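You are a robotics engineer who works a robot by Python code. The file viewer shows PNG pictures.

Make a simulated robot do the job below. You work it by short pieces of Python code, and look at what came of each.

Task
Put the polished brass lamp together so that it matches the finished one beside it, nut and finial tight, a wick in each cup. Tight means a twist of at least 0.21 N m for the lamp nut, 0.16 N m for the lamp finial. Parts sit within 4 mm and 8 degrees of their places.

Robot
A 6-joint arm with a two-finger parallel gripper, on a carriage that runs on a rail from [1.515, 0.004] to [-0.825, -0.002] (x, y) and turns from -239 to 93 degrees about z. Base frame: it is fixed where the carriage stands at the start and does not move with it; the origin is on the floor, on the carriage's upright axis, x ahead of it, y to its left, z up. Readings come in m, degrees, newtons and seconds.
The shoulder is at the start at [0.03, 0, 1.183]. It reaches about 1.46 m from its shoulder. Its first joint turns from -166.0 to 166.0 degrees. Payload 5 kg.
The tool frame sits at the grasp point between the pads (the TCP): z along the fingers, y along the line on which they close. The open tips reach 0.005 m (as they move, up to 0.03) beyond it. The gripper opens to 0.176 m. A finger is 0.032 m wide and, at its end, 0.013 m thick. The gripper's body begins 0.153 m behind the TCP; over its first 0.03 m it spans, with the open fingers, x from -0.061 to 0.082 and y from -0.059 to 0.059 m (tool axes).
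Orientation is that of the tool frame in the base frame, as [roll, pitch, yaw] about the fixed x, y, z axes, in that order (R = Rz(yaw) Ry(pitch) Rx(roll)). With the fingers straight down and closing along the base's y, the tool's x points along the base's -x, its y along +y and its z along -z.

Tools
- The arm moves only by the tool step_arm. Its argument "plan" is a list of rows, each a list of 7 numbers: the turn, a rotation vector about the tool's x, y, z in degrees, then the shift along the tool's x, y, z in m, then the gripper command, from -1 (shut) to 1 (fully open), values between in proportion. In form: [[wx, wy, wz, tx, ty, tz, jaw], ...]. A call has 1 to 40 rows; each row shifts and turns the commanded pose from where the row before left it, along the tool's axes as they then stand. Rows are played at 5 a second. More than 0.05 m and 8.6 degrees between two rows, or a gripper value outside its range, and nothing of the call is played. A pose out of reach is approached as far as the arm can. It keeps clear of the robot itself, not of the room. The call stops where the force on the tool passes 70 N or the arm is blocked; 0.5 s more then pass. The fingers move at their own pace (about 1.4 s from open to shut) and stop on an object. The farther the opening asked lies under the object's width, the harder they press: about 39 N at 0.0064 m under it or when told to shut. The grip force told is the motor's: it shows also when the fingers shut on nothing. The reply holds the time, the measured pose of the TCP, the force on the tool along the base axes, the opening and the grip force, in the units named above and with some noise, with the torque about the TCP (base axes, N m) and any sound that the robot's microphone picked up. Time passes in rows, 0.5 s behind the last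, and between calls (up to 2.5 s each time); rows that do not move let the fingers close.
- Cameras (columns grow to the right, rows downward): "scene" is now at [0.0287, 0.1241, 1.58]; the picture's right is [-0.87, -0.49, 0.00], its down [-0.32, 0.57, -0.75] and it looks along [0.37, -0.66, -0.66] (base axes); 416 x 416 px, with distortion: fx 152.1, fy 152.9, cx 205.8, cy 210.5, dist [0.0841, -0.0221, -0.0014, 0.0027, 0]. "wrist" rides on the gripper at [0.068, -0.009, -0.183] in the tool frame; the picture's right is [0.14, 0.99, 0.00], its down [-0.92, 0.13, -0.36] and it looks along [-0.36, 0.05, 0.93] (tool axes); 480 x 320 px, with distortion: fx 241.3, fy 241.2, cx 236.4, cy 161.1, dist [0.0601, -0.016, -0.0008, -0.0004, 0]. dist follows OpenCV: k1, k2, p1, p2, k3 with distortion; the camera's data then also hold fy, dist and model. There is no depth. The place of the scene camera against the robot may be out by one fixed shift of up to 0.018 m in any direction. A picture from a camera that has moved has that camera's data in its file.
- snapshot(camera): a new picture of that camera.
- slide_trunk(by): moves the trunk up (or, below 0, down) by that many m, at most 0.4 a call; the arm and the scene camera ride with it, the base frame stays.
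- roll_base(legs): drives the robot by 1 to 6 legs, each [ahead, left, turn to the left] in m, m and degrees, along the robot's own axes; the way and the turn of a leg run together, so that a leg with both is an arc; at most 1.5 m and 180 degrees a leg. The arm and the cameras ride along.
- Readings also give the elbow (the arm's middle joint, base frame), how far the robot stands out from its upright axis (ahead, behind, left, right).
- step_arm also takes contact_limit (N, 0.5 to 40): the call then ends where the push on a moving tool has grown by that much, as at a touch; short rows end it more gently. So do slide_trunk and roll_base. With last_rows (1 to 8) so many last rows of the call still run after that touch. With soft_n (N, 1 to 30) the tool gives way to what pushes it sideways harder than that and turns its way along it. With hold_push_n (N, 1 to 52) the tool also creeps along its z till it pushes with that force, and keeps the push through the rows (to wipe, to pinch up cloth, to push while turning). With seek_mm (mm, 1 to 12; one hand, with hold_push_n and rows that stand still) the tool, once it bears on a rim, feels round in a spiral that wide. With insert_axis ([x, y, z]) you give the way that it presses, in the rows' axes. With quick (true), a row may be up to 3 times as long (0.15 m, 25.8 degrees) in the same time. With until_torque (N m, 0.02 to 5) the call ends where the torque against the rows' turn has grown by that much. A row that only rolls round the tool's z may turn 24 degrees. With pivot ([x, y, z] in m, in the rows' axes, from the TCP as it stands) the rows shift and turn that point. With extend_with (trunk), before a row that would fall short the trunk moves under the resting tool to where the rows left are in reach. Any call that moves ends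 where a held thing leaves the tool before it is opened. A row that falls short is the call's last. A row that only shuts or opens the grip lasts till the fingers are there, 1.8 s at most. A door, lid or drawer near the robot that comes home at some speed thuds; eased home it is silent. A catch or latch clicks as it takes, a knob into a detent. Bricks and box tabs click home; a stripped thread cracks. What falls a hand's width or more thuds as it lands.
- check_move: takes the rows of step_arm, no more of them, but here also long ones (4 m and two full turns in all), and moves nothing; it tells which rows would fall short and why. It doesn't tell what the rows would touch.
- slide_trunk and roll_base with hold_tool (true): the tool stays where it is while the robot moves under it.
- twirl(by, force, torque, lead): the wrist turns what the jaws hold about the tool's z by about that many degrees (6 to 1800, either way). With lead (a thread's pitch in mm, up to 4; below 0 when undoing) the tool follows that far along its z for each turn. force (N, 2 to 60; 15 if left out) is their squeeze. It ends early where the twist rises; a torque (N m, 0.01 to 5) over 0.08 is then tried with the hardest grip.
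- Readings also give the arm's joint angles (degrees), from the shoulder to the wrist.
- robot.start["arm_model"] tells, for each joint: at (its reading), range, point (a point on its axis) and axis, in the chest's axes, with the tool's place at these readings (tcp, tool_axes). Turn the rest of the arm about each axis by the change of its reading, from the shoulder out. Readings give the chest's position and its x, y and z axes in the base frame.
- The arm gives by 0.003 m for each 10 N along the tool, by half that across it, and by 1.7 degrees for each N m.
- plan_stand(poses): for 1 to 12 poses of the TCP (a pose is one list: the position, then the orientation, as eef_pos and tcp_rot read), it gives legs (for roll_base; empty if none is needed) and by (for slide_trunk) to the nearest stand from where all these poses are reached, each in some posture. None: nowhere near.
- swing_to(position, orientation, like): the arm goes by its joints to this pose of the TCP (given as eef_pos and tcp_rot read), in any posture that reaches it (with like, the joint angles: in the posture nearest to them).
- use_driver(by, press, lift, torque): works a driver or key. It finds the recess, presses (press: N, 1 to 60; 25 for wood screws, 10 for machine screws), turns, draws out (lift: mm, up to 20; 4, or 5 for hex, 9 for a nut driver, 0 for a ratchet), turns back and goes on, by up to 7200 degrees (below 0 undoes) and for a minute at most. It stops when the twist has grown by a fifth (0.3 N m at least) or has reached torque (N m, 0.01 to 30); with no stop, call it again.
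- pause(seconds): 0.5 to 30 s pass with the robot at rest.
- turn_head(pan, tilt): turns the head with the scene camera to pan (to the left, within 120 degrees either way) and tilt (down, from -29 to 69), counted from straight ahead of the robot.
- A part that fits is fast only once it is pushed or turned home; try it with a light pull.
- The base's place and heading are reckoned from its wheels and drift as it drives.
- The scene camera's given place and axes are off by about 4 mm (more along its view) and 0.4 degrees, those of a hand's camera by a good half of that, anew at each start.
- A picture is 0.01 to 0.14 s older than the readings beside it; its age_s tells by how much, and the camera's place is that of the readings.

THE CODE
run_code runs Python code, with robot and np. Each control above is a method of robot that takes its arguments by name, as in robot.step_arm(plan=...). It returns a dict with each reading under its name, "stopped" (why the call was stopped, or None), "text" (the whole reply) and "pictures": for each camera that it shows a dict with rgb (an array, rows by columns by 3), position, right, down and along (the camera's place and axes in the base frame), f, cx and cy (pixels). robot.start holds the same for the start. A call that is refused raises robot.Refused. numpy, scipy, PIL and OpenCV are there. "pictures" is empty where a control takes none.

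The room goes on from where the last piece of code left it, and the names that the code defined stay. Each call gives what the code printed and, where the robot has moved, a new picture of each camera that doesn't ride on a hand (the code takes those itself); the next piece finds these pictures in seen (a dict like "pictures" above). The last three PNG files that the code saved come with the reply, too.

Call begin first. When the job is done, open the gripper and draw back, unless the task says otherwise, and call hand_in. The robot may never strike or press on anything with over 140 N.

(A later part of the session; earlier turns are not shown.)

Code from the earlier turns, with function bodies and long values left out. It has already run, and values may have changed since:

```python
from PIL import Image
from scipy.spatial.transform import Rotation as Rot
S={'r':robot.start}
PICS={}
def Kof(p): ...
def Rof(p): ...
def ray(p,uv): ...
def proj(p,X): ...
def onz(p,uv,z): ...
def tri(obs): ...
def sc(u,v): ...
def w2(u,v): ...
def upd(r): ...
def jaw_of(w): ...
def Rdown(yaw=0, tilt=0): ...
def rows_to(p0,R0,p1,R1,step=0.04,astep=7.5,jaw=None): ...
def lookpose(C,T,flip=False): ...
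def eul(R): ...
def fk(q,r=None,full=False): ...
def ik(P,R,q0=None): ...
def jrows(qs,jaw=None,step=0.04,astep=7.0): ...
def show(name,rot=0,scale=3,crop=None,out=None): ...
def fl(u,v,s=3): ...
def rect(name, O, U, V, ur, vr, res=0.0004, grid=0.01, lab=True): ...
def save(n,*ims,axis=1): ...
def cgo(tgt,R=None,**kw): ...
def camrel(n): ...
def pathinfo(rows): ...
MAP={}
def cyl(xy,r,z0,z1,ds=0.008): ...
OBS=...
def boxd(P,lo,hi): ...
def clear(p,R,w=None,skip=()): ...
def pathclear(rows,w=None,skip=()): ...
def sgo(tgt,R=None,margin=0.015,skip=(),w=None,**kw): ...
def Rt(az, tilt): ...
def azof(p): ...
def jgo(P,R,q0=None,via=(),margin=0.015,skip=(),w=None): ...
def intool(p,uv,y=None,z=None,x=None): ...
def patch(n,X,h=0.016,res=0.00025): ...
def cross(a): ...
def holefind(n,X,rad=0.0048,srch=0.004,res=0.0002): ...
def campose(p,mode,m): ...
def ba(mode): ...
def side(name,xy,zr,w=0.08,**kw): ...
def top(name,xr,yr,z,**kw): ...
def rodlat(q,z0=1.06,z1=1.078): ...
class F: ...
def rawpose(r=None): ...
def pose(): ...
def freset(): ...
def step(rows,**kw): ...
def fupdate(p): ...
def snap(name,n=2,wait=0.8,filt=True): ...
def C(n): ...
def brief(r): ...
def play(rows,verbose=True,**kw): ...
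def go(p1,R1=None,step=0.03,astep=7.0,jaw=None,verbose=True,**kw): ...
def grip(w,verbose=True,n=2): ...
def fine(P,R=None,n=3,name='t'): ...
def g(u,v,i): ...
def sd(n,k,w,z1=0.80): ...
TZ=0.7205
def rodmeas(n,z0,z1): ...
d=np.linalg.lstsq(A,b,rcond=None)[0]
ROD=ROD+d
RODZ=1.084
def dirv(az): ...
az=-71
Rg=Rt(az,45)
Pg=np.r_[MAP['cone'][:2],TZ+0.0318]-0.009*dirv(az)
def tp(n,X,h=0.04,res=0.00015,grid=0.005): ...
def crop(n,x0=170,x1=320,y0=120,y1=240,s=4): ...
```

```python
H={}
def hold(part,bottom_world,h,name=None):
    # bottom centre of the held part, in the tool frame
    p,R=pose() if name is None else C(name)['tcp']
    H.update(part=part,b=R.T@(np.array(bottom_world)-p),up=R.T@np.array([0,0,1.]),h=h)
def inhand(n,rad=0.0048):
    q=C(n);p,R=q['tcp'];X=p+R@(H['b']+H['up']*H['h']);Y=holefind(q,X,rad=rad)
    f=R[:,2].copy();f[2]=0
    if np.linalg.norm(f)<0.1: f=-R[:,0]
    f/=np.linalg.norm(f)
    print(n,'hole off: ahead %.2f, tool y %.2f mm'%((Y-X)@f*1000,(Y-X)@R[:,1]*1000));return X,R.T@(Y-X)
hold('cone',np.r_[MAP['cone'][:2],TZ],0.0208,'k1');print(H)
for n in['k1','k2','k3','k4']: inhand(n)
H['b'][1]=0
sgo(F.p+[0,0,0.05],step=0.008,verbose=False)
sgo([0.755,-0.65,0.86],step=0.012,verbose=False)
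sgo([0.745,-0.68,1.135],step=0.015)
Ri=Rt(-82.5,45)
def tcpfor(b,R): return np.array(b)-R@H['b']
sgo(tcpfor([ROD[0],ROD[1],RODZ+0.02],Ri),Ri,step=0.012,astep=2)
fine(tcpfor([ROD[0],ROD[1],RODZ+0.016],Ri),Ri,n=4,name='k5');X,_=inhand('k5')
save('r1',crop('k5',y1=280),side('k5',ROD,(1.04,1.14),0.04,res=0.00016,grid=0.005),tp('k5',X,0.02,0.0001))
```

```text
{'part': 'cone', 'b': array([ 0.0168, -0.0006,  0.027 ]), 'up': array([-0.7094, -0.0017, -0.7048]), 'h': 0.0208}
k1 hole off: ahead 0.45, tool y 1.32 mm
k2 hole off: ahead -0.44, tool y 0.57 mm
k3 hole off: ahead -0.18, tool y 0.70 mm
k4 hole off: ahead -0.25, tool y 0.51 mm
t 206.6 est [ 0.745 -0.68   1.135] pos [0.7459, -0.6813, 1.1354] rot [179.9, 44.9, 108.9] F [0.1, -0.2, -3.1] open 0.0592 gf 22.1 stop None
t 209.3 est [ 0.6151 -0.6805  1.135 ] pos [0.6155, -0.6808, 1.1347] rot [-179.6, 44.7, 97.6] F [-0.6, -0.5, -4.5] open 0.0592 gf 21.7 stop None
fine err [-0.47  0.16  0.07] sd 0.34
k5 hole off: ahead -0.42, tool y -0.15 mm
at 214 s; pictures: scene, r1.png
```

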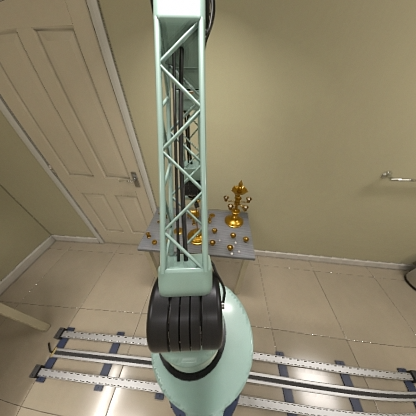

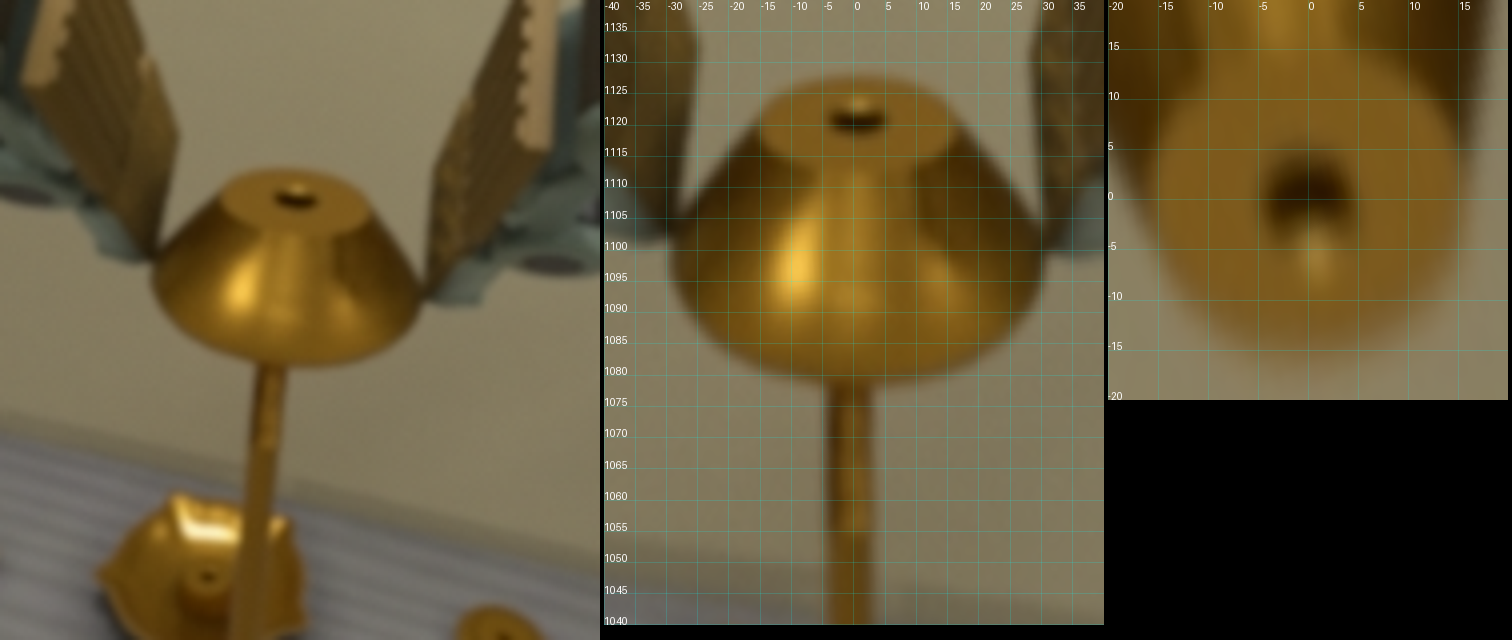

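```python
def lateral(n,z0=1.057,z1=1.068,rad=0.0048):
    U,u,wd=rodmeas(n,z0,z1);X,dl=inhand(n,rad);R=C(n)['tcp'][1]
    up=((X+R@dl)[:2]-ROD)@U
    print('rod %.2f (w %.1f) part %.2f'%(u*1000,wd*1000,up*1000));return np.r_[U,0]*(u-up)
def still(n=4): return [[0,0,0,0,0,0,S['jaw']]]*n
def fmean(t=1.0):
    r=upd(robot.pause(seconds=t));return np.array(r['mean force'])
def creep(d,n,lim=1.2,f0=None,show=True):
    if f0 is None: f0=fmean()
    for i in range(n):
        r=step(rows_to(*pose(),F.p+np.array(d),F.R)+still(4));df=np.array(r.get('mean force',r['contact_force']))-f0
        hit=np.linalg.norm(df)>lim or r['stopped']
        if hit and not r['stopped']:
            df=fmean(0.6)-f0;hit=np.linalg.norm(df)>lim
        if show or hit: print('bottom',np.round(F.p+F.R@H['b'],4),'dF',np.round(df,1),r['stopped'] or '')
        if hit: return df
    return None
for i in range(3):
    c=lateral('k5')
    if np.linalg.norm(c)<0.0004: break
    go(F.p+c,verbose=False);snap('k5',filt=False);PICS['k5']['filt']=pose()
go(F.p+[0,0,-0.012],step=0.003,verbose=False)
f0=fmean();print(f0)
creep([0,0,-0.001],12,f0=f0)
snap('k6',filt=False);PICS['k6']['filt']=pose();inhand('k6');save('r1',crop('k6',y1=280))
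```

```text
k5 hole off: ahead -0.42, tool y -0.15 mm
rod -0.75 (w 6.7) part 0.59
k5 hole off: ahead -0.42, tool y -0.15 mm
rod -0.05 (w 6.7) part -0.75
k5 hole off: ahead -0.42, tool y -0.15 mm
rod -0.45 (w 6.7) part -0.05
[-0.23  0.08 -3.27]
bottom [ 0.6162 -0.6874  1.0871] dF [ 0.3  0.  -0.1] 
bottom [ 0.6162 -0.6874  1.0861] dF [ 0.4 -0.2  0. ] 
bottom [ 0.6162 -0.6874  1.0851] dF [ 0.6 -0.1 -0.1] 
bottom [ 0.6162 -0.6874  1.0841] dF [ 0.  -0.3 -0.2] 
bottom [ 0.6162 -0.6874  1.0831] dF [ 0.2  0.2 -0.4] 
bottom [ 0.6162 -0.6874  1.0821] dF [ 0.5 -0.2 -0.1] 
bottom [ 0.6162 -0.6874  1.0811] dF [ 0.3 -0.1 -0.2] 
bottom [ 0.6162 -0.6874  1.0801] dF [-0.1  0.1 -0.4] 
bottom [ 0.6162 -0.6874  1.0791] dF [ 0.2 -0.  -0.4] 
bottom [ 0.6162 -0.6874  1.0781] dF [ 0.1  0.1 -0.2] 
bottom [ 0.6162 -0.6874  1.0771] dF [ 0.4 -0.1 -0.3] 
bottom [ 0.6162 -0.6874  1.0761] dF [0.2 0.  0.1] 
k6 hole off: ahead -0.62, tool y -0.12 mm
at 233 s; pictures: scene, r1.png
```

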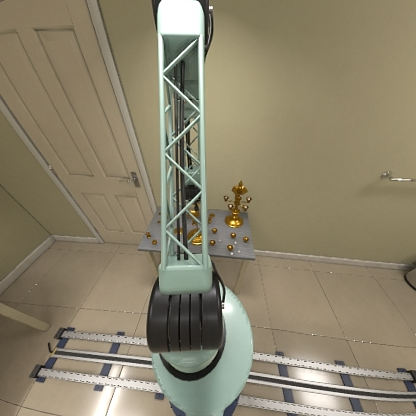

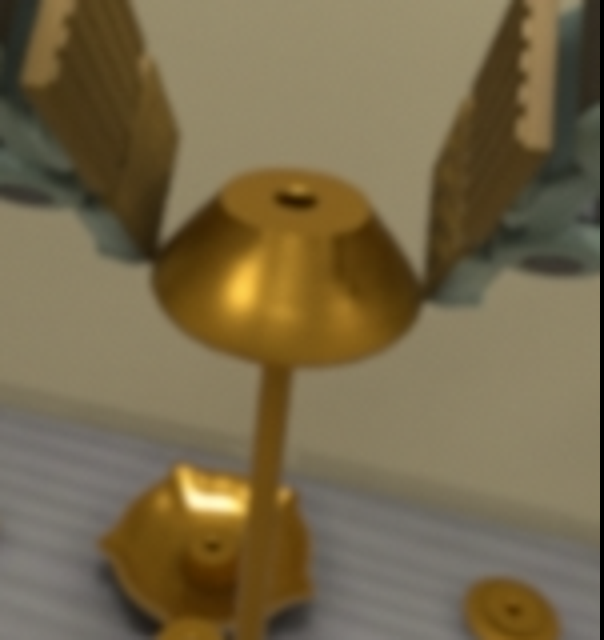

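```python
def bot(): return F.p+F.R@H['b']
def slide(zb,lim=3.0,seg=0.06,stp=0.004):
    while bot()[2]>zb+1e-4:
        dz=min(seg,bot()[2]-zb)
        r=play(rows_to(*pose(),F.p+[0,0,-dz],F.R,step=stp)+still(3),verbose=False,contact_limit=lim)
        print('bottom',np.round(bot(),4),'F',r.get('mean force',r['contact_force']),'open',r['opening'],r['stopped'] or '')
        if r['stopped']: return False
    return True
if creep([0,0,-0.003],7,f0=f0) is None:
    snap('k6',filt=False)
    slide(0.776)
snap('k7',filt=False);save('r1',crop('k6',y0=60,y1=280),crop('k7',y0=60,y1=280))
```

```text
bottom [ 0.6162 -0.6874  1.0731] dF [ 0.8 -0.1 -0.3] 
bottom [ 0.6162 -0.6874  1.0701] dF [-0.2 -0.3 -0.1] 
bottom [ 0.6162 -0.6874  1.0671] dF [ 0.1 -0.1  0.1] 
bottom [ 0.6162 -0.6874  1.0641] dF [ 0.2  0.1 -0.1] 
bottom [ 0.6162 -0.6874  1.0611] dF [ 0.4 -0.6 -0.2] 
bottom [ 0.6162 -0.6874  1.0581] dF [0.2 0.  0.3] 
bottom [ 0.6162 -0.6874  1.0551] dF [ 0.2  0.1 -0.1] 
bottom [ 0.6162 -0.6874  0.9951] F [-0.22, -0.04, -3.4] open 0.0588 
bottom [ 0.6162 -0.6874  0.9351] F [0.07, -0.21, -3.43] open 0.0588 
bottom [ 0.6162 -0.6874  0.8751] F [0.14, 0.26, -3.55] open 0.0588 
bottom [ 0.6162 -0.6874  0.8151] F [-1.51, -1.28, -3.77] open 0.0588 
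bottom [ 0.6162 -0.6874  0.776 ] F [-0.58, -0.29, -3.15] open 0.0588
at 260 s; pictures: scene, r1.png
```

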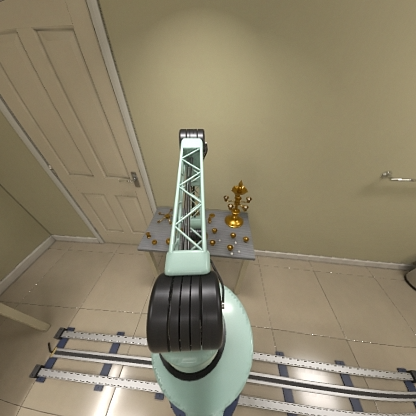

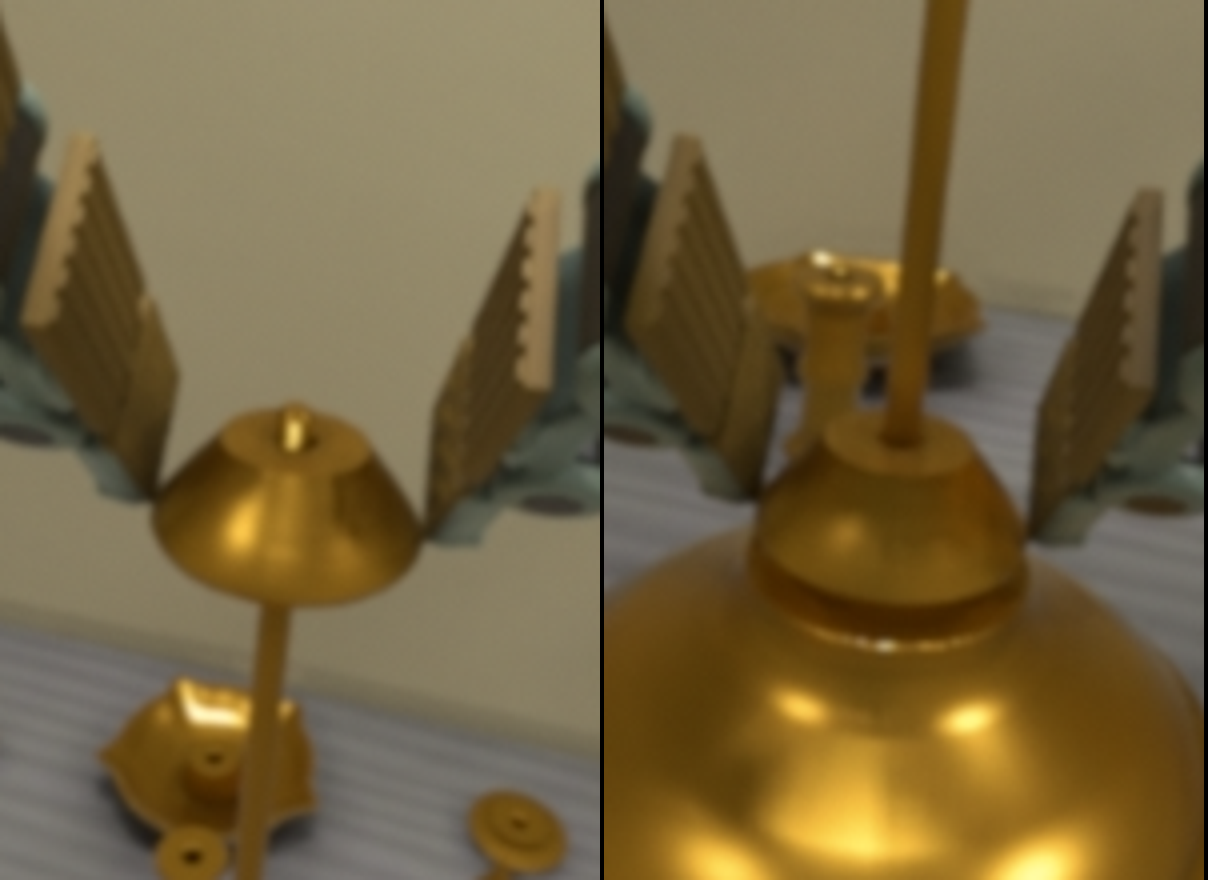

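```python
def seat(n=12,lim=1.5):
    f0=fmean()
    for i in range(n):
        r=step(rows_to(*pose(),F.p+[0,0,-0.001],F.R)+still(4));df=np.array(r.get('mean force',r['contact_force']))-f0
        if df[2]>lim or r['stopped']: break
    print('seat at',np.round(bot(),4),'dF',np.round(df,1),r['stopped'],i);return df[2]>lim
seat()
grip(0.08);snap('k8')
go(F.p+[0,0,0.03],step=0.01,verbose=False)
sgo(F.p-0.06*dirv(-82.5),step=0.015,margin=0.01);snap('k9')
print(rodmeas('k9',0.86,0.90))
OBS['base']=np.r_[OBS['base'],cyl(ROD,0.03,0.76,0.78)]
az=-63;Rg=Rt(az,45);Pg=np.r_[MAP['bigball'][:2],0.758]-0.009*dirv(az)
sgo([0.72,-0.59,0.84],Rt(-72,45),step=0.015,verbose=False)
sgo(Pg+[0,0,0.07],Rg,step=0.015)
fine(Pg+[0,0,0.045],Rg,name='m0')
print((holefind(C('m0'),MAP['bigball'])-MAP['bigball'])*1000)
save('r1',side('k9',ROD,(0.72,0.84),0.06,res=0.00025),crop('m0',y1=280),tp('m0',MAP['bigball'],0.02,0.0001))
```

```text
seat at [ 0.6162 -0.6874  0.768 ] dF [-0.2 -0.6  2.8] None 7
t 270.9 est [ 0.6153 -0.6802  0.799 ] pos [0.616, -0.6781, 0.802] rot [179.9, 44.8, 97.3] F [0.15, -0.35, 0.59] open 0.0802 gf 0.2 stop None
t 274.0 est [ 0.6079 -0.6194  0.831 ] pos [0.6068, -0.6192, 0.8317] rot [179.8, 44.9, 97.3] F [-0.1, -0.1, -0.5] open 0.0802 gf 0.0 stop None
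(array([-0.9867, -0.1627]), np.float64(-0.0001499999999999991), np.float64(0.0063))
t 278.8 est [ 0.8249 -0.5913  0.828 ] pos [0.8244, -0.5911, 0.8275] rot [-179.5, 45.2, 117.6] F [-0.6, 0.7, -0.1] open 0.0802 gf 0.0 stop None
fine err [-0.02 -0.17 -0.34] sd 0.37
[-1.  1.  0.]
at 283 s; pictures: scene, r1.png
```

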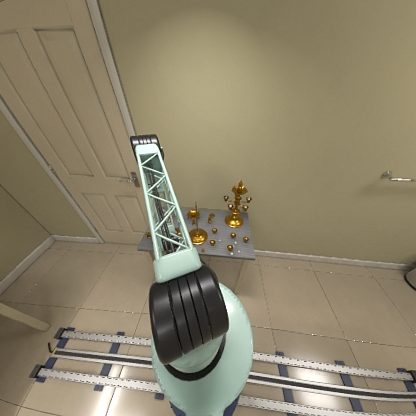

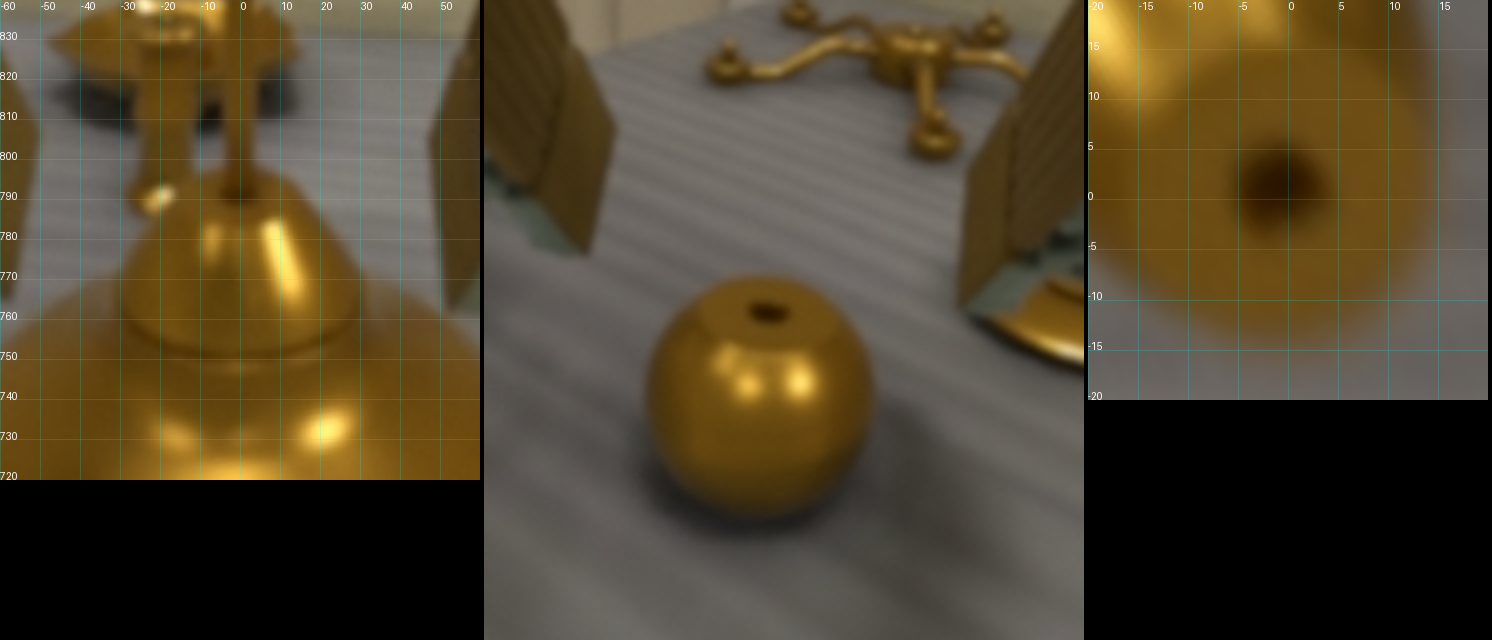

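```python
def fsnap(n):
    snap(n,filt=False);PICS[n]['filt']=pose()
def pick(part,Pg,Rg,wopen,wclose,xy,h,lift=0.015,rad=0.0048):
    if abs(S['r']['opening']-wopen)>0.003: grip(wopen,verbose=False)
    r=go(Pg+[0,0,0.006],Rg,step=0.005,contact_limit=3,verbose=False)
    assert not r['stopped'],r['stopped']
    fine(Pg,Rg,n=3,name='p0');hold(part,np.r_[xy,TZ],h);print(H['b']);inhand('p0',rad)
    grip(wclose,n=4);fsnap('p1');inhand('p1',rad);H['b'][1]=0
    go(F.p+[0,0,lift],step=0.003,verbose=False);snap('p2');brief(S['r']);inhand('p2',rad)
    save('r1',crop('p0',y0=80),crop('p2',y0=80))
MAP['bigball']=MAP['bigball']+[-0.0004,0.0003,-0.0005]
Pg=np.r_[MAP['bigball'][:2],0.758]-0.009*dirv(az)
pick('bigball',Pg,Rg,0.072,0.046,MAP['bigball'][:2],0.0433)
```

```text
fine err [ 0.12 -0.11 -0.27] sd 0.34
[ 0.02   -0.      0.0326]
p0 hole off: ahead -0.71, tool y 0.81 mm
t 289.9 est [ 0.8247 -0.5911  0.7577] pos [0.8251, -0.5923, 0.7566] rot [179.8, 45.3, 116.5] F [0.33, 0.0, 0.36] open 0.053 gf 37.2 stop None
p1 hole off: ahead -1.69, tool y 0.64 mm
t 292.9 est [ 0.8246 -0.5912  0.7726] pos [0.8243, -0.5914, 0.7714] rot [179.7, 45.3, 116.7] F [0.37, 0.01, -6.17] open 0.053 gf 38.3 stop None
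p2 hole off: ahead -1.61, tool y 0.37 mm
at 293 s; pictures: scene, r1.png
```

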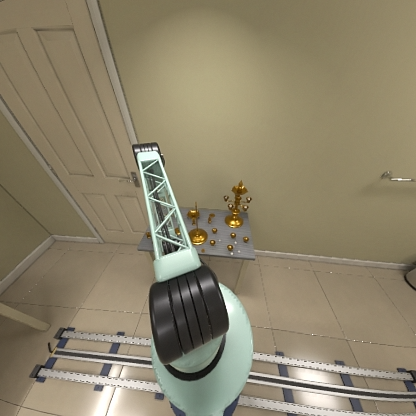

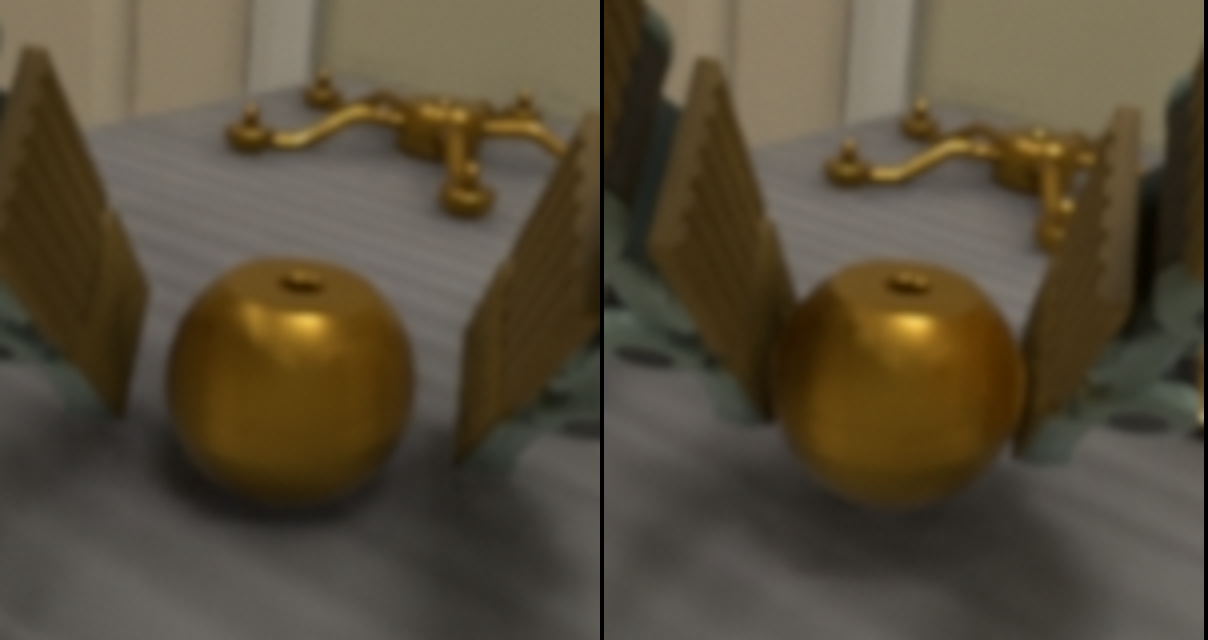

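```python
def overrod(Ri,gap=0.016,nm='i0',z0=1.057,z1=1.068,rad=0.0048):
    sgo(tcpfor([ROD[0],ROD[1],RODZ+gap+0.008],Ri),Ri,step=0.012,astep=2,verbose=False)
    fine(tcpfor([ROD[0],ROD[1],RODZ+gap],Ri),Ri,n=4,name=nm)
    for i in range(3):
        c=lateral(nm,z0,z1,rad)
        if np.linalg.norm(c)<0.00045: break
        go(F.p+c*0.7,verbose=False);fsnap(nm)
def enter(depth=0.012):
    go(F.p+[0,0,RODZ+0.003-bot()[2]],step=0.003,verbose=False)
    S['f0']=fmean()
    hit=creep([0,0,-0.001],9,f0=S['f0'],show=False)
    if hit is None: hit=creep([0,0,-0.002],int((depth-0.006)/0.002+.5),f0=S['f0'],show=False,lim=1.8)
    print('bottom now',bot(),'hit',hit);return hit is None
sgo(F.p+[0,0,0.06],step=0.01,verbose=False)
sgo([0.79,-0.68,0.95],step=0.015,verbose=False)
sgo([0.745,-0.68,1.14],Rt(-72,45),step=0.015,astep=2,verbose=False)
overrod(Ri)
ok=enter(0.046);fsnap('i1')
save('r1',side('i0',ROD,(1.04,1.16),0.04,res=0.00018,grid=0.005),crop('i1',y0=80,y1=280))
```

```text
fine err [0.21 0.05 0.04] sd 0.34
i0 hole off: ahead -1.19, tool y 0.16 mm
rod -0.05 (w 6.9) part -0.39
bottom now [ 0.6163 -0.6875  1.038 ] hit None
at 344 s; pictures: scene, r1.png
```

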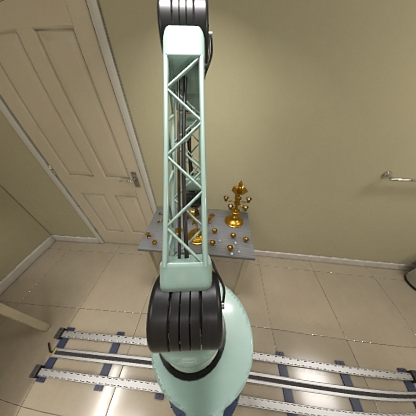

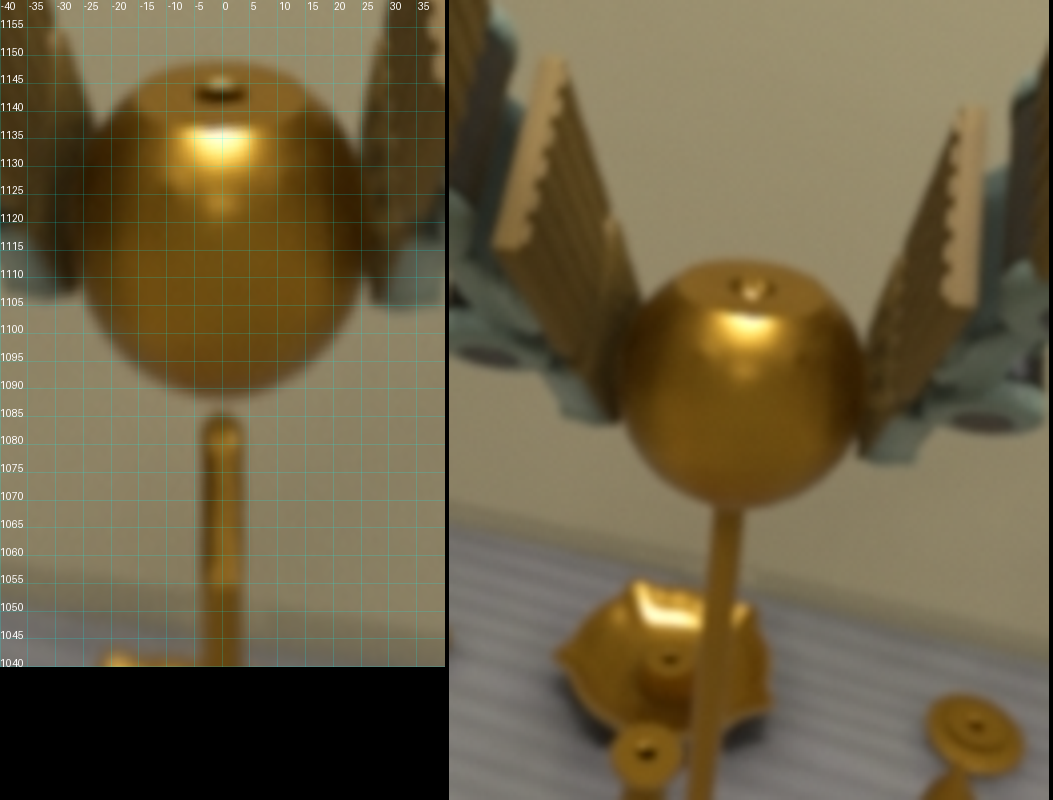

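```python
assert slide(0.795)
assert seat()
def leave(w,up=0.03,back=0.065,az=-82.5):
    grip(w,verbose=False)
    go(F.p+[0,0,up],step=0.01,verbose=False)
    sgo(F.p-back*dirv(az),step=0.015,margin=0.008,verbose=False);snap('l0')
leave(0.098)
print(rodmeas('l0',0.88,0.92))
az=-70;Rg=Rt(az,45);Pg=np.r_[MAP['bigdisc'][:2],0.7510]-0.0065*dirv(az)
sgo([0.74,-0.62,0.86],Rt(-72,45),step=0.015,verbose=False)
sgo(Pg+[0,0,0.07],Rg,step=0.015)
fine(Pg+[0,0,0.035],Rg,name='m0')
print((holefind(C('m0'),MAP['bigdisc'])-MAP['bigdisc'])*1000,clear(Pg,Rg))
save('r1',side('l0',ROD,(0.74,0.86),0.05,res=0.00025),tp('m0',MAP['bigdisc'],0.02,0.0001),tp('m0',np.r_[MAP['bigdisc'][:2],0.7265],0.045,0.00015))
```

```text
bottom [ 0.6175 -0.6867  0.997 ] F [-0.9, -1.7, -6.5] open 0.053 stopped in row 12: the force on the tool changed by as much as was asked; the commanded pose now lies on the row's line, as far along as the tool got
Traceback (most recent call last):
  File "code41", line 2, in <module>
    assert slide(0.795)
           ~~~~~^^^^^^^
AssertionError
at 347 s; pictures: scene
```

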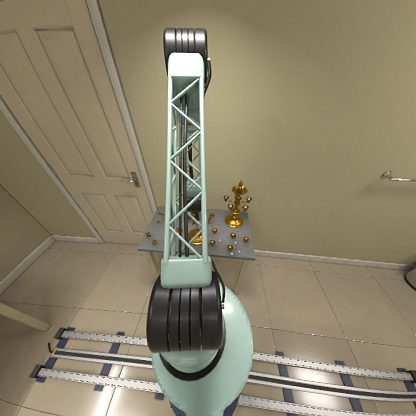

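```python
import re
def step(rows,**kw):
    r=upd(robot.step_arm(plan=rows,**kw))
    st=r['stopped']
    if any(k in kw for k in('soft_n','hold_push_n','seek_mm')): freset();return r
    if st:
        m=re.search(r'row (\d+)',st)
        if m and "row's line" in st:
            k=int(m.group(1));pr,Rr=rawpose(r)
            for w in rows[:k-1]:
                F.p=F.p+F.R@np.array(w[3:6]);F.R=F.R@Rot.from_rotvec(w[:3],degrees=True).as_matrix()
            w=rows[k-1];d=F.R@np.array(w[3:6])
            if np.linalg.norm(d)<1e-9:
                for w in rows[:k-1][::-1]:
                    d=F.R@np.array(w[3:6])
                    if np.linalg.norm(d)>1e-9: break
            if np.linalg.norm(d)>1e-9 and np.linalg.norm(w[:3])<0.3:
                d/=np.linalg.norm(d);F.p=F.p+d*((pr-F.p)@d);F.P+=0.3;return r
        freset();return r
    for w in rows:
        F.p=F.p+F.R@np.array(w[3:6]);F.R=F.R@Rot.from_rotvec(w[:3],degrees=True).as_matrix()
        L=np.linalg.norm(w[3:6])*1000;A=np.linalg.norm(w[:3])
        F.P+=0.003*L+0.01*A+(0.01 if L>0 else 0);F.PR+=0.0001*L+0.001*A
    pr,Rr=rawpose(r)
    if np.linalg.norm(pr-F.p)>0.008 or Rot.from_matrix(Rr.T@F.R).magnitude()>np.radians(2):
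        print('!! off the commanded pose',(pr-F.p)*1000,Rot.from_matrix(Rr.T@F.R).as_rotvec(degrees=True));freset()
    return r
z=F.p[2];F.R=PICS['i1']['filt'][1].copy();F.p=PICS['i1']['filt'][0].copy();F.p[2]=z;F.P=0.5**2;F.PR=0.06**2
def slide(zb,lim=3.5,seg=0.03,stp=0.004):
    stops=0
    while bot()[2]>zb+1e-4:
        f=fmean(0.5)-S['f0']*[0,0,1]
        if np.hypot(*f[:2])>0.7:
            c=np.r_[f[:2],0]*0.00022;c*=min(1,0.0007/np.linalg.norm(c));go(F.p+c,verbose=False);print('  ease',np.round(c*1000,2),np.round(f,1))
        if f[2]>2.5: print('bearing',f);return False
        dz=min(seg,bot()[2]-zb)
        r=play(rows_to(*pose(),F.p+[0,0,-dz],F.R,step=stp),verbose=False,contact_limit=lim)
        if r['stopped']:
            print('bottom',np.round(bot(),4),'F',r['contact_force'],r['stopped'][:50]);stops+=1
            if stops>3: return False
    print('slid to',np.round(bot(),4));return True
print(fmean())
assert slide(0.795)
assert seat()
```

```text
[ 0.88 -1.47 -6.21]
  ease [ 0.35 -0.32  0.  ] [ 1.6 -1.4 -0.3]
bottom [ 0.6167 -0.6879  0.9082] F [-1.5, 1.6, -6.1] stopped in row 8: the force on the tool changed by
  ease [-0.21  0.42  0.  ] [-0.9  1.9 -0.4]
bottom [ 0.6164 -0.6874  0.8846] F [-2.1, 1.5, -6.2] stopped in row 8: the force on the tool changed by
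  ease [-0.41  0.42  0.  ] [-1.9  1.9 -0.1]
bottom [ 0.616  -0.687   0.8759] F [-0.6, 2.2, -7.0] stopped in row 4: the force on the tool changed by
  ease [-0.01  0.43  0.  ] [-0.   2.  -0.1]
bottom [ 0.616  -0.6866  0.8468] F [-0.8, 2.4, -6.5] stopped in row 8: the force on the tool changed by
Traceback (most recent call last):
  File "code42", line 44, in <module>
    assert slide(0.795)
           ~~~~~^^^^^^^
AssertionError
at 365 s; pictures: scene
```

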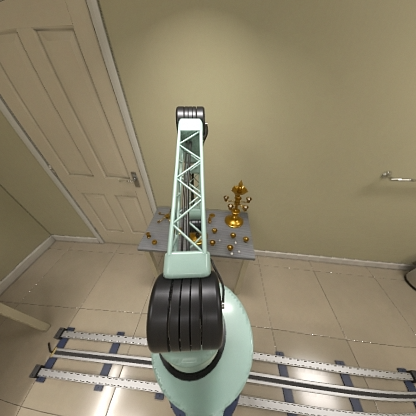

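```python
assert slide(0.795,lim=5)
assert seat()
def leave(w,up=0.03,back=0.065,az=-82.5):
    grip(w,verbose=False)
    go(F.p+[0,0,up],step=0.01,verbose=False)
    sgo(F.p-back*dirv(az),step=0.015,margin=0.008,verbose=False);snap('l0')
leave(0.098)
print(rodmeas('l0',0.88,0.92))
az=-70;Rg=Rt(az,45);Pg=np.r_[MAP['bigdisc'][:2],0.7510]-0.0065*dirv(az)
sgo([0.74,-0.62,0.86],Rt(-72,45),step=0.015,verbose=False)
sgo(Pg+[0,0,0.07],Rg,step=0.015)
fine(Pg+[0,0,0.035],Rg,name='m0')
print((holefind(C('m0'),MAP['bigdisc'])-MAP['bigdisc'])*1000,clear(Pg,Rg))
save('r1',side('l0',ROD,(0.74,0.86),0.05,res=0.00025),tp('m0',MAP['bigdisc'],0.02,0.0001),tp('m0',np.r_[MAP['bigdisc'][:2],0.7265],0.045,0.00015))
```

```text
ease [-0.09  0.55  0.  ] [-0.4  2.5 -0.9]
bottom [ 0.6159 -0.686   0.8186] F [-1.0, 1.6, -5.6] stopped in row 8: the force on the tool changed by
  ease [-0.06  0.7   0.  ] [-0.3  4.   0.6]
slid to [ 0.6159 -0.6853  0.795 ]
seat at [ 0.6159 -0.6853  0.793 ] dF [ 0.  -1.7  6.1] None 1
(array([-0.9861, -0.1659]), np.float64(0.00015000000000000083), np.float64(0.0063))
t 383.7 est [ 0.7844 -0.7189  0.821 ] pos [0.7862, -0.7187, 0.8226] rot [-179.5, 44.9, 110.4] F [-0.1, 0.1, 0.1] open 0.0978 gf 0.1 stop None
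fine err [-0.31  0.3  -0.23] sd 0.37
[-0.6  1.   0. ] {'rod': (0.073, 0.054), 'base': (0.069, 0.016), 'lamp': (0.331, 0.316), 'wall': (0.362, 0.269)}
at 388 s; pictures: scene, r1.png
```

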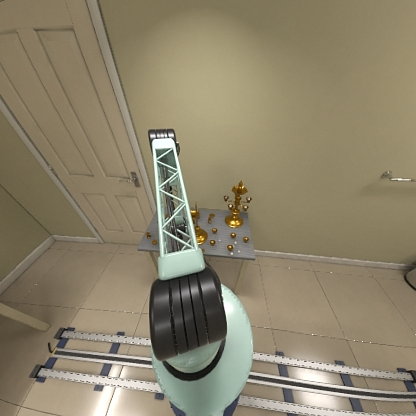

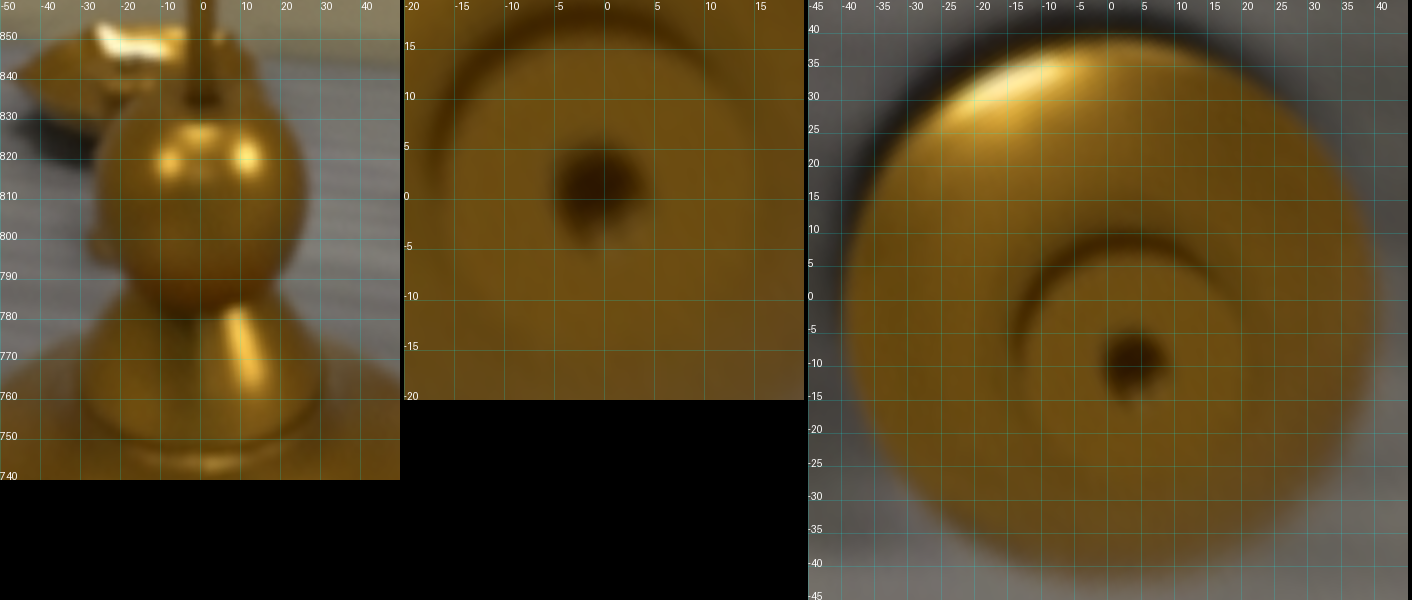

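```python
try: print(rodmeas('m0',0.85,0.88))
except Exception as e: print(e)
MAP['bigdisc']=MAP['bigdisc']+[-0.0001,0.0002,-0.0004]
Pg=np.r_[MAP['bigdisc'][:2],0.7520]-0.0076*dirv(az)
pick('bigdisc',Pg,Rg,0.098,0.075,MAP['bigdisc'][:2],0.014)
show('m0',2,2)
```

```text
zero-size array to reduction operation maximum which has no identity
fine err [-0.12  0.16  0.07] sd 0.33
[0.0168 0.0001 0.0278]
p0 hole off: ahead -0.43, tool y 0.58 mm
t 394.4 est [ 0.7838 -0.7175  0.7521] pos [0.7849, -0.7174, 0.7528] rot [-179.6, 45.0, 110.4] F [0.58, 0.16, 0.12] open 0.0796 gf 22.8 stop None
p1 hole off: ahead -1.21, tool y -0.41 mm
t 397.3 est [ 0.7835 -0.7172  0.7674] pos [0.7825, -0.7167, 0.7675] rot [-179.5, 44.9, 110.3] F [0.29, -0.16, -3.11] open 0.0796 gf 22.9 stop None
p2 hole off: ahead -0.96, tool y -0.29 mm
at 397 s; pictures: scene, r1.png, m0.png
```

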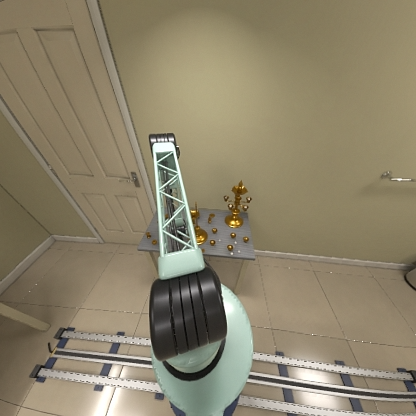

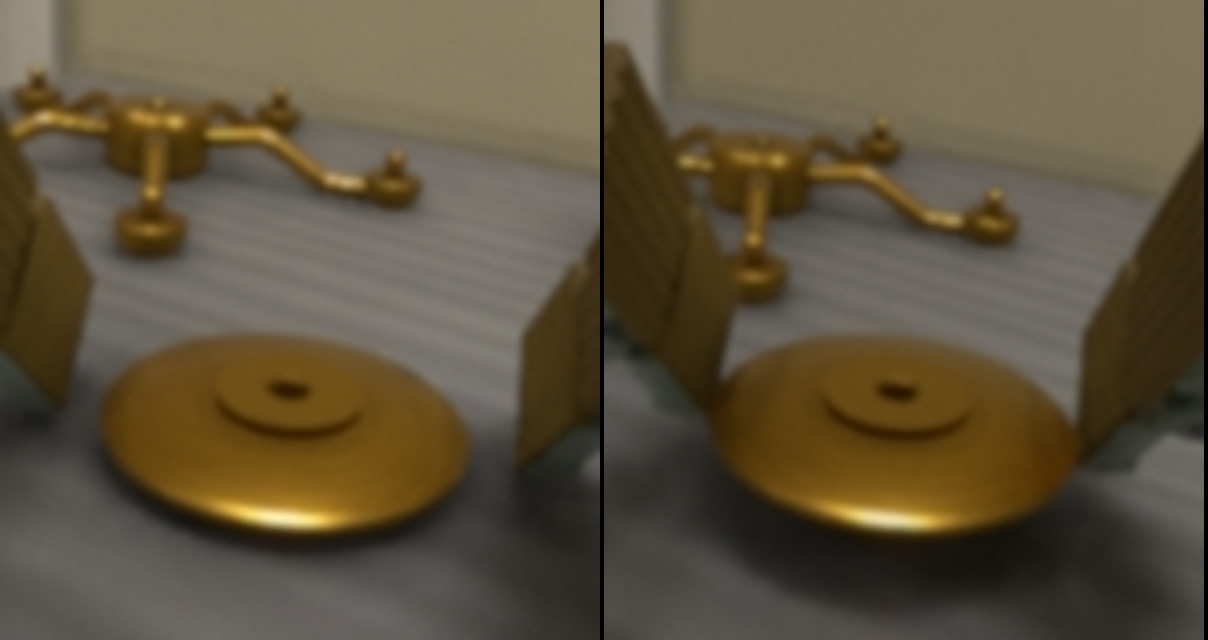

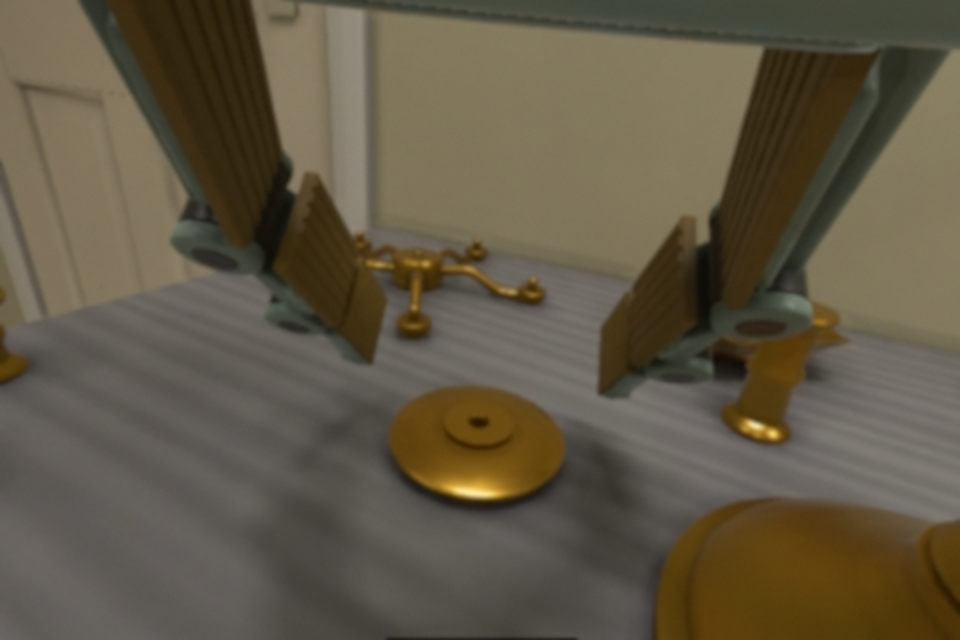

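```python
sgo([0.785,-0.72,0.90],step=0.012,verbose=False)
sgo([0.765,-0.70,1.16],step=0.015,verbose=False)
def rodcheck(zt=1.16,azs=(-125,-83),z0=1.057,z1=1.068):
    RM=[]
    for az in azs:
        sgo([ROD[0],ROD[1],zt+0.006],Rt(az,45),step=0.012,astep=2.5,verbose=False)
        fine([ROD[0],ROD[1],zt],Rt(az,45),n=3,name='e%d'%-az);RM.append(rodmeas('e%d'%-az,z0,z1))
    A=np.array([m[0] for m in RM]);b=np.array([m[1] for m in RM]);d=np.linalg.lstsq(A,b,rcond=None)[0];print('lat',b*1000,'shift',d*1000);return d
d=rodcheck()
overrod(Ri,gap=0.03)
save('r1',side('e125',ROD,(1.04,1.16),0.045,res=0.00018,grid=0.005),side('i0',ROD,(1.04,1.16),0.045,res=0.00018,grid=0.005))
```

```text
fine err [-0.58 -0.62 -0.21] sd 0.38
fine err [ 0.13  0.52 -0.06] sd 0.36
lat [-1.25 -0.2 ] shift [ 0.4771 -1.5878]
fine err [0.17 0.12 0.14] sd 0.3
i0 hole off: ahead -1.04, tool y -0.27 mm
rod 0.10 (w 7.0) part 0.05
at 425 s; pictures: scene, r1.png
```

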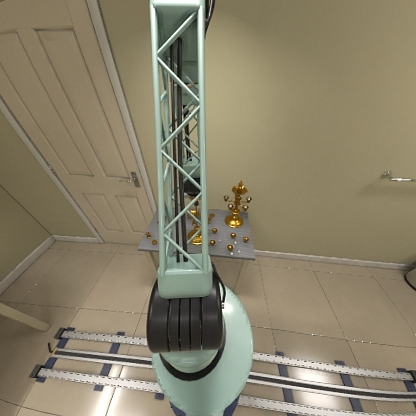

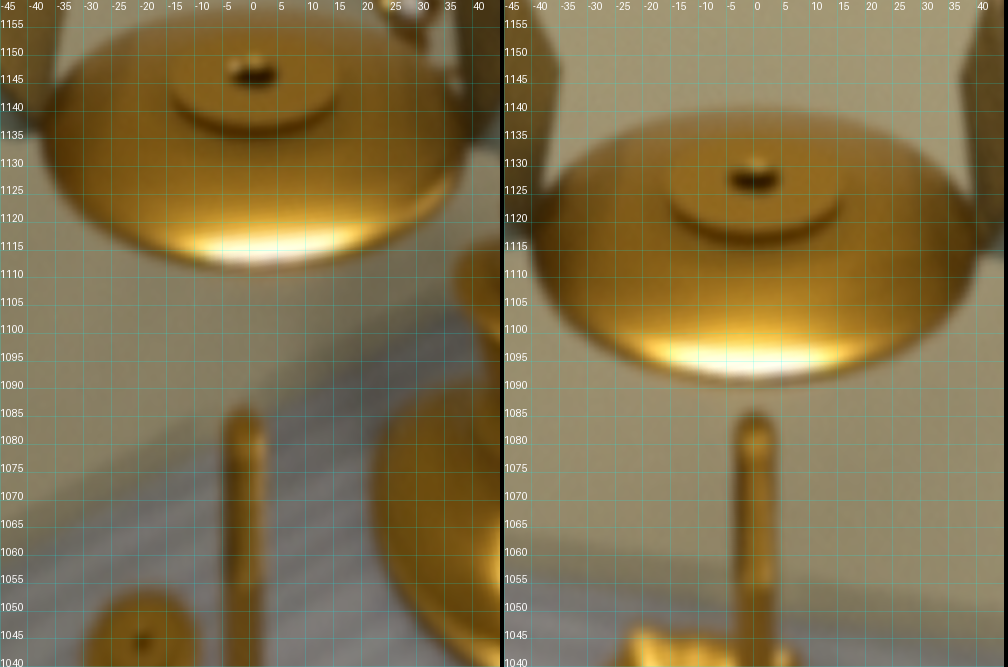

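```python
ROD=ROD+[0,-0.0005];go(F.p+[0,-0.0005,0],verbose=False)
ok=enter(0.02);fsnap('i1')
if ok:
    ok=slide(0.84,lim=5)
    if ok: ok=seat()
fsnap('i2')
save('r1',crop('i1',y0=80,y1=280),crop('i2',y0=80,y1=280))
```

```text
bottom [ 0.6162 -0.688   1.084 ] dF [-0.6  1.   0.9] 
bottom now [ 0.6162 -0.688   1.084 ] hit [-0.55  1.02  0.9 ]
at 434 s; pictures: scene, r1.png
```

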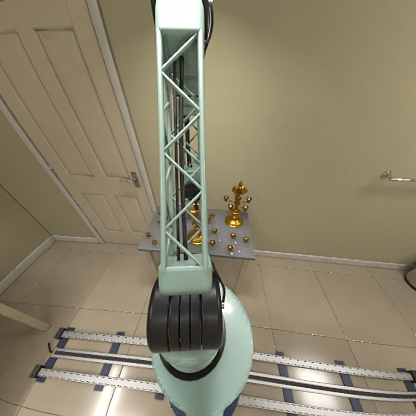

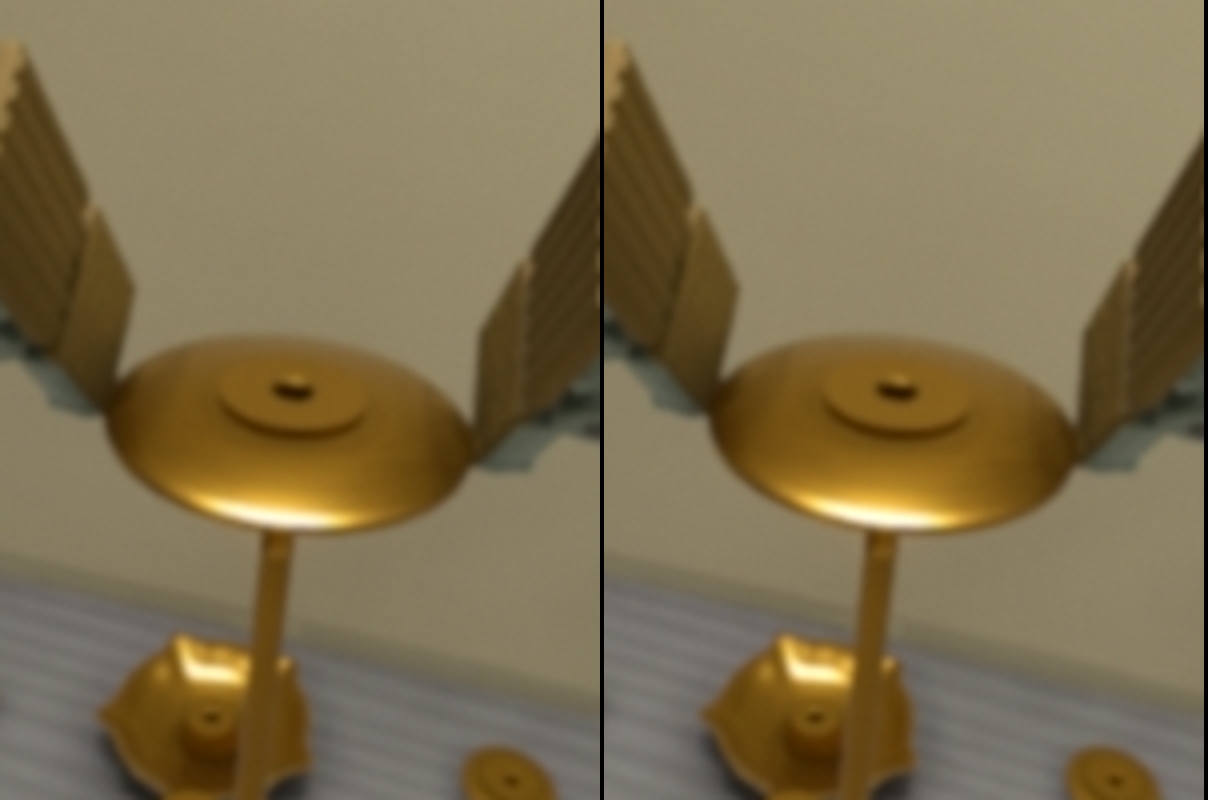

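```python
def feel(zend,dz=0.001,maxn=60,fz=3.0):
    for i in range(maxn):
        df=fmean(0.6)-S['f0']*[0,0,1]
        lat=np.hypot(*df[:2])
        if np.linalg.norm(df)>0.9: print('  ',np.round(bot(),4),np.round(df,1))
        d=np.zeros(3)
        if lat>0.7: d[:2]=df[:2]/lat*min(0.0005,lat*0.0004)
        if df[2]>fz and lat<0.7: print('blocked');return False
        if df[2]<1.5 and lat<2.0:
            if bot()[2]<=zend: return True
            d[2]=-(dz if bot()[2]>RODZ-0.005 else 2*dz)
        elif lat<0.7: d[2]=-0.0004
        r=step(rows_to(*pose(),F.p+d,F.R))
        if r['stopped']: print(r['stopped']);return False
    return False
ok=feel(RODZ-0.02);fsnap('i1');print(ok,bot())
if ok:
    ok=slide(0.84,lim=5)
    if ok: ok=seat()
fsnap('i2')
save('r1',crop('i1',y0=80,y1=280),crop('i2',y0=80,y1=280))
```

```text
[ 0.6162 -0.688   1.084 ] [-0.6  0.9  1.2]
   [ 0.6159 -0.6874  1.082 ] [0.9 1.7 0.4]
   [ 0.6161 -0.6869  1.081 ] [0.2 1.1 0.2]
True [ 0.6162 -0.6865  1.062 ]
  ease [ 0.23 -0.38  0.  ] [ 1.  -1.7 -0.1]
slid to [ 0.6164 -0.6869  0.84  ]
seat at [ 0.6164 -0.6869  0.839 ] dF [ 0.  -0.8  2.1] None 0
at 474 s; pictures: scene, r1.png
```

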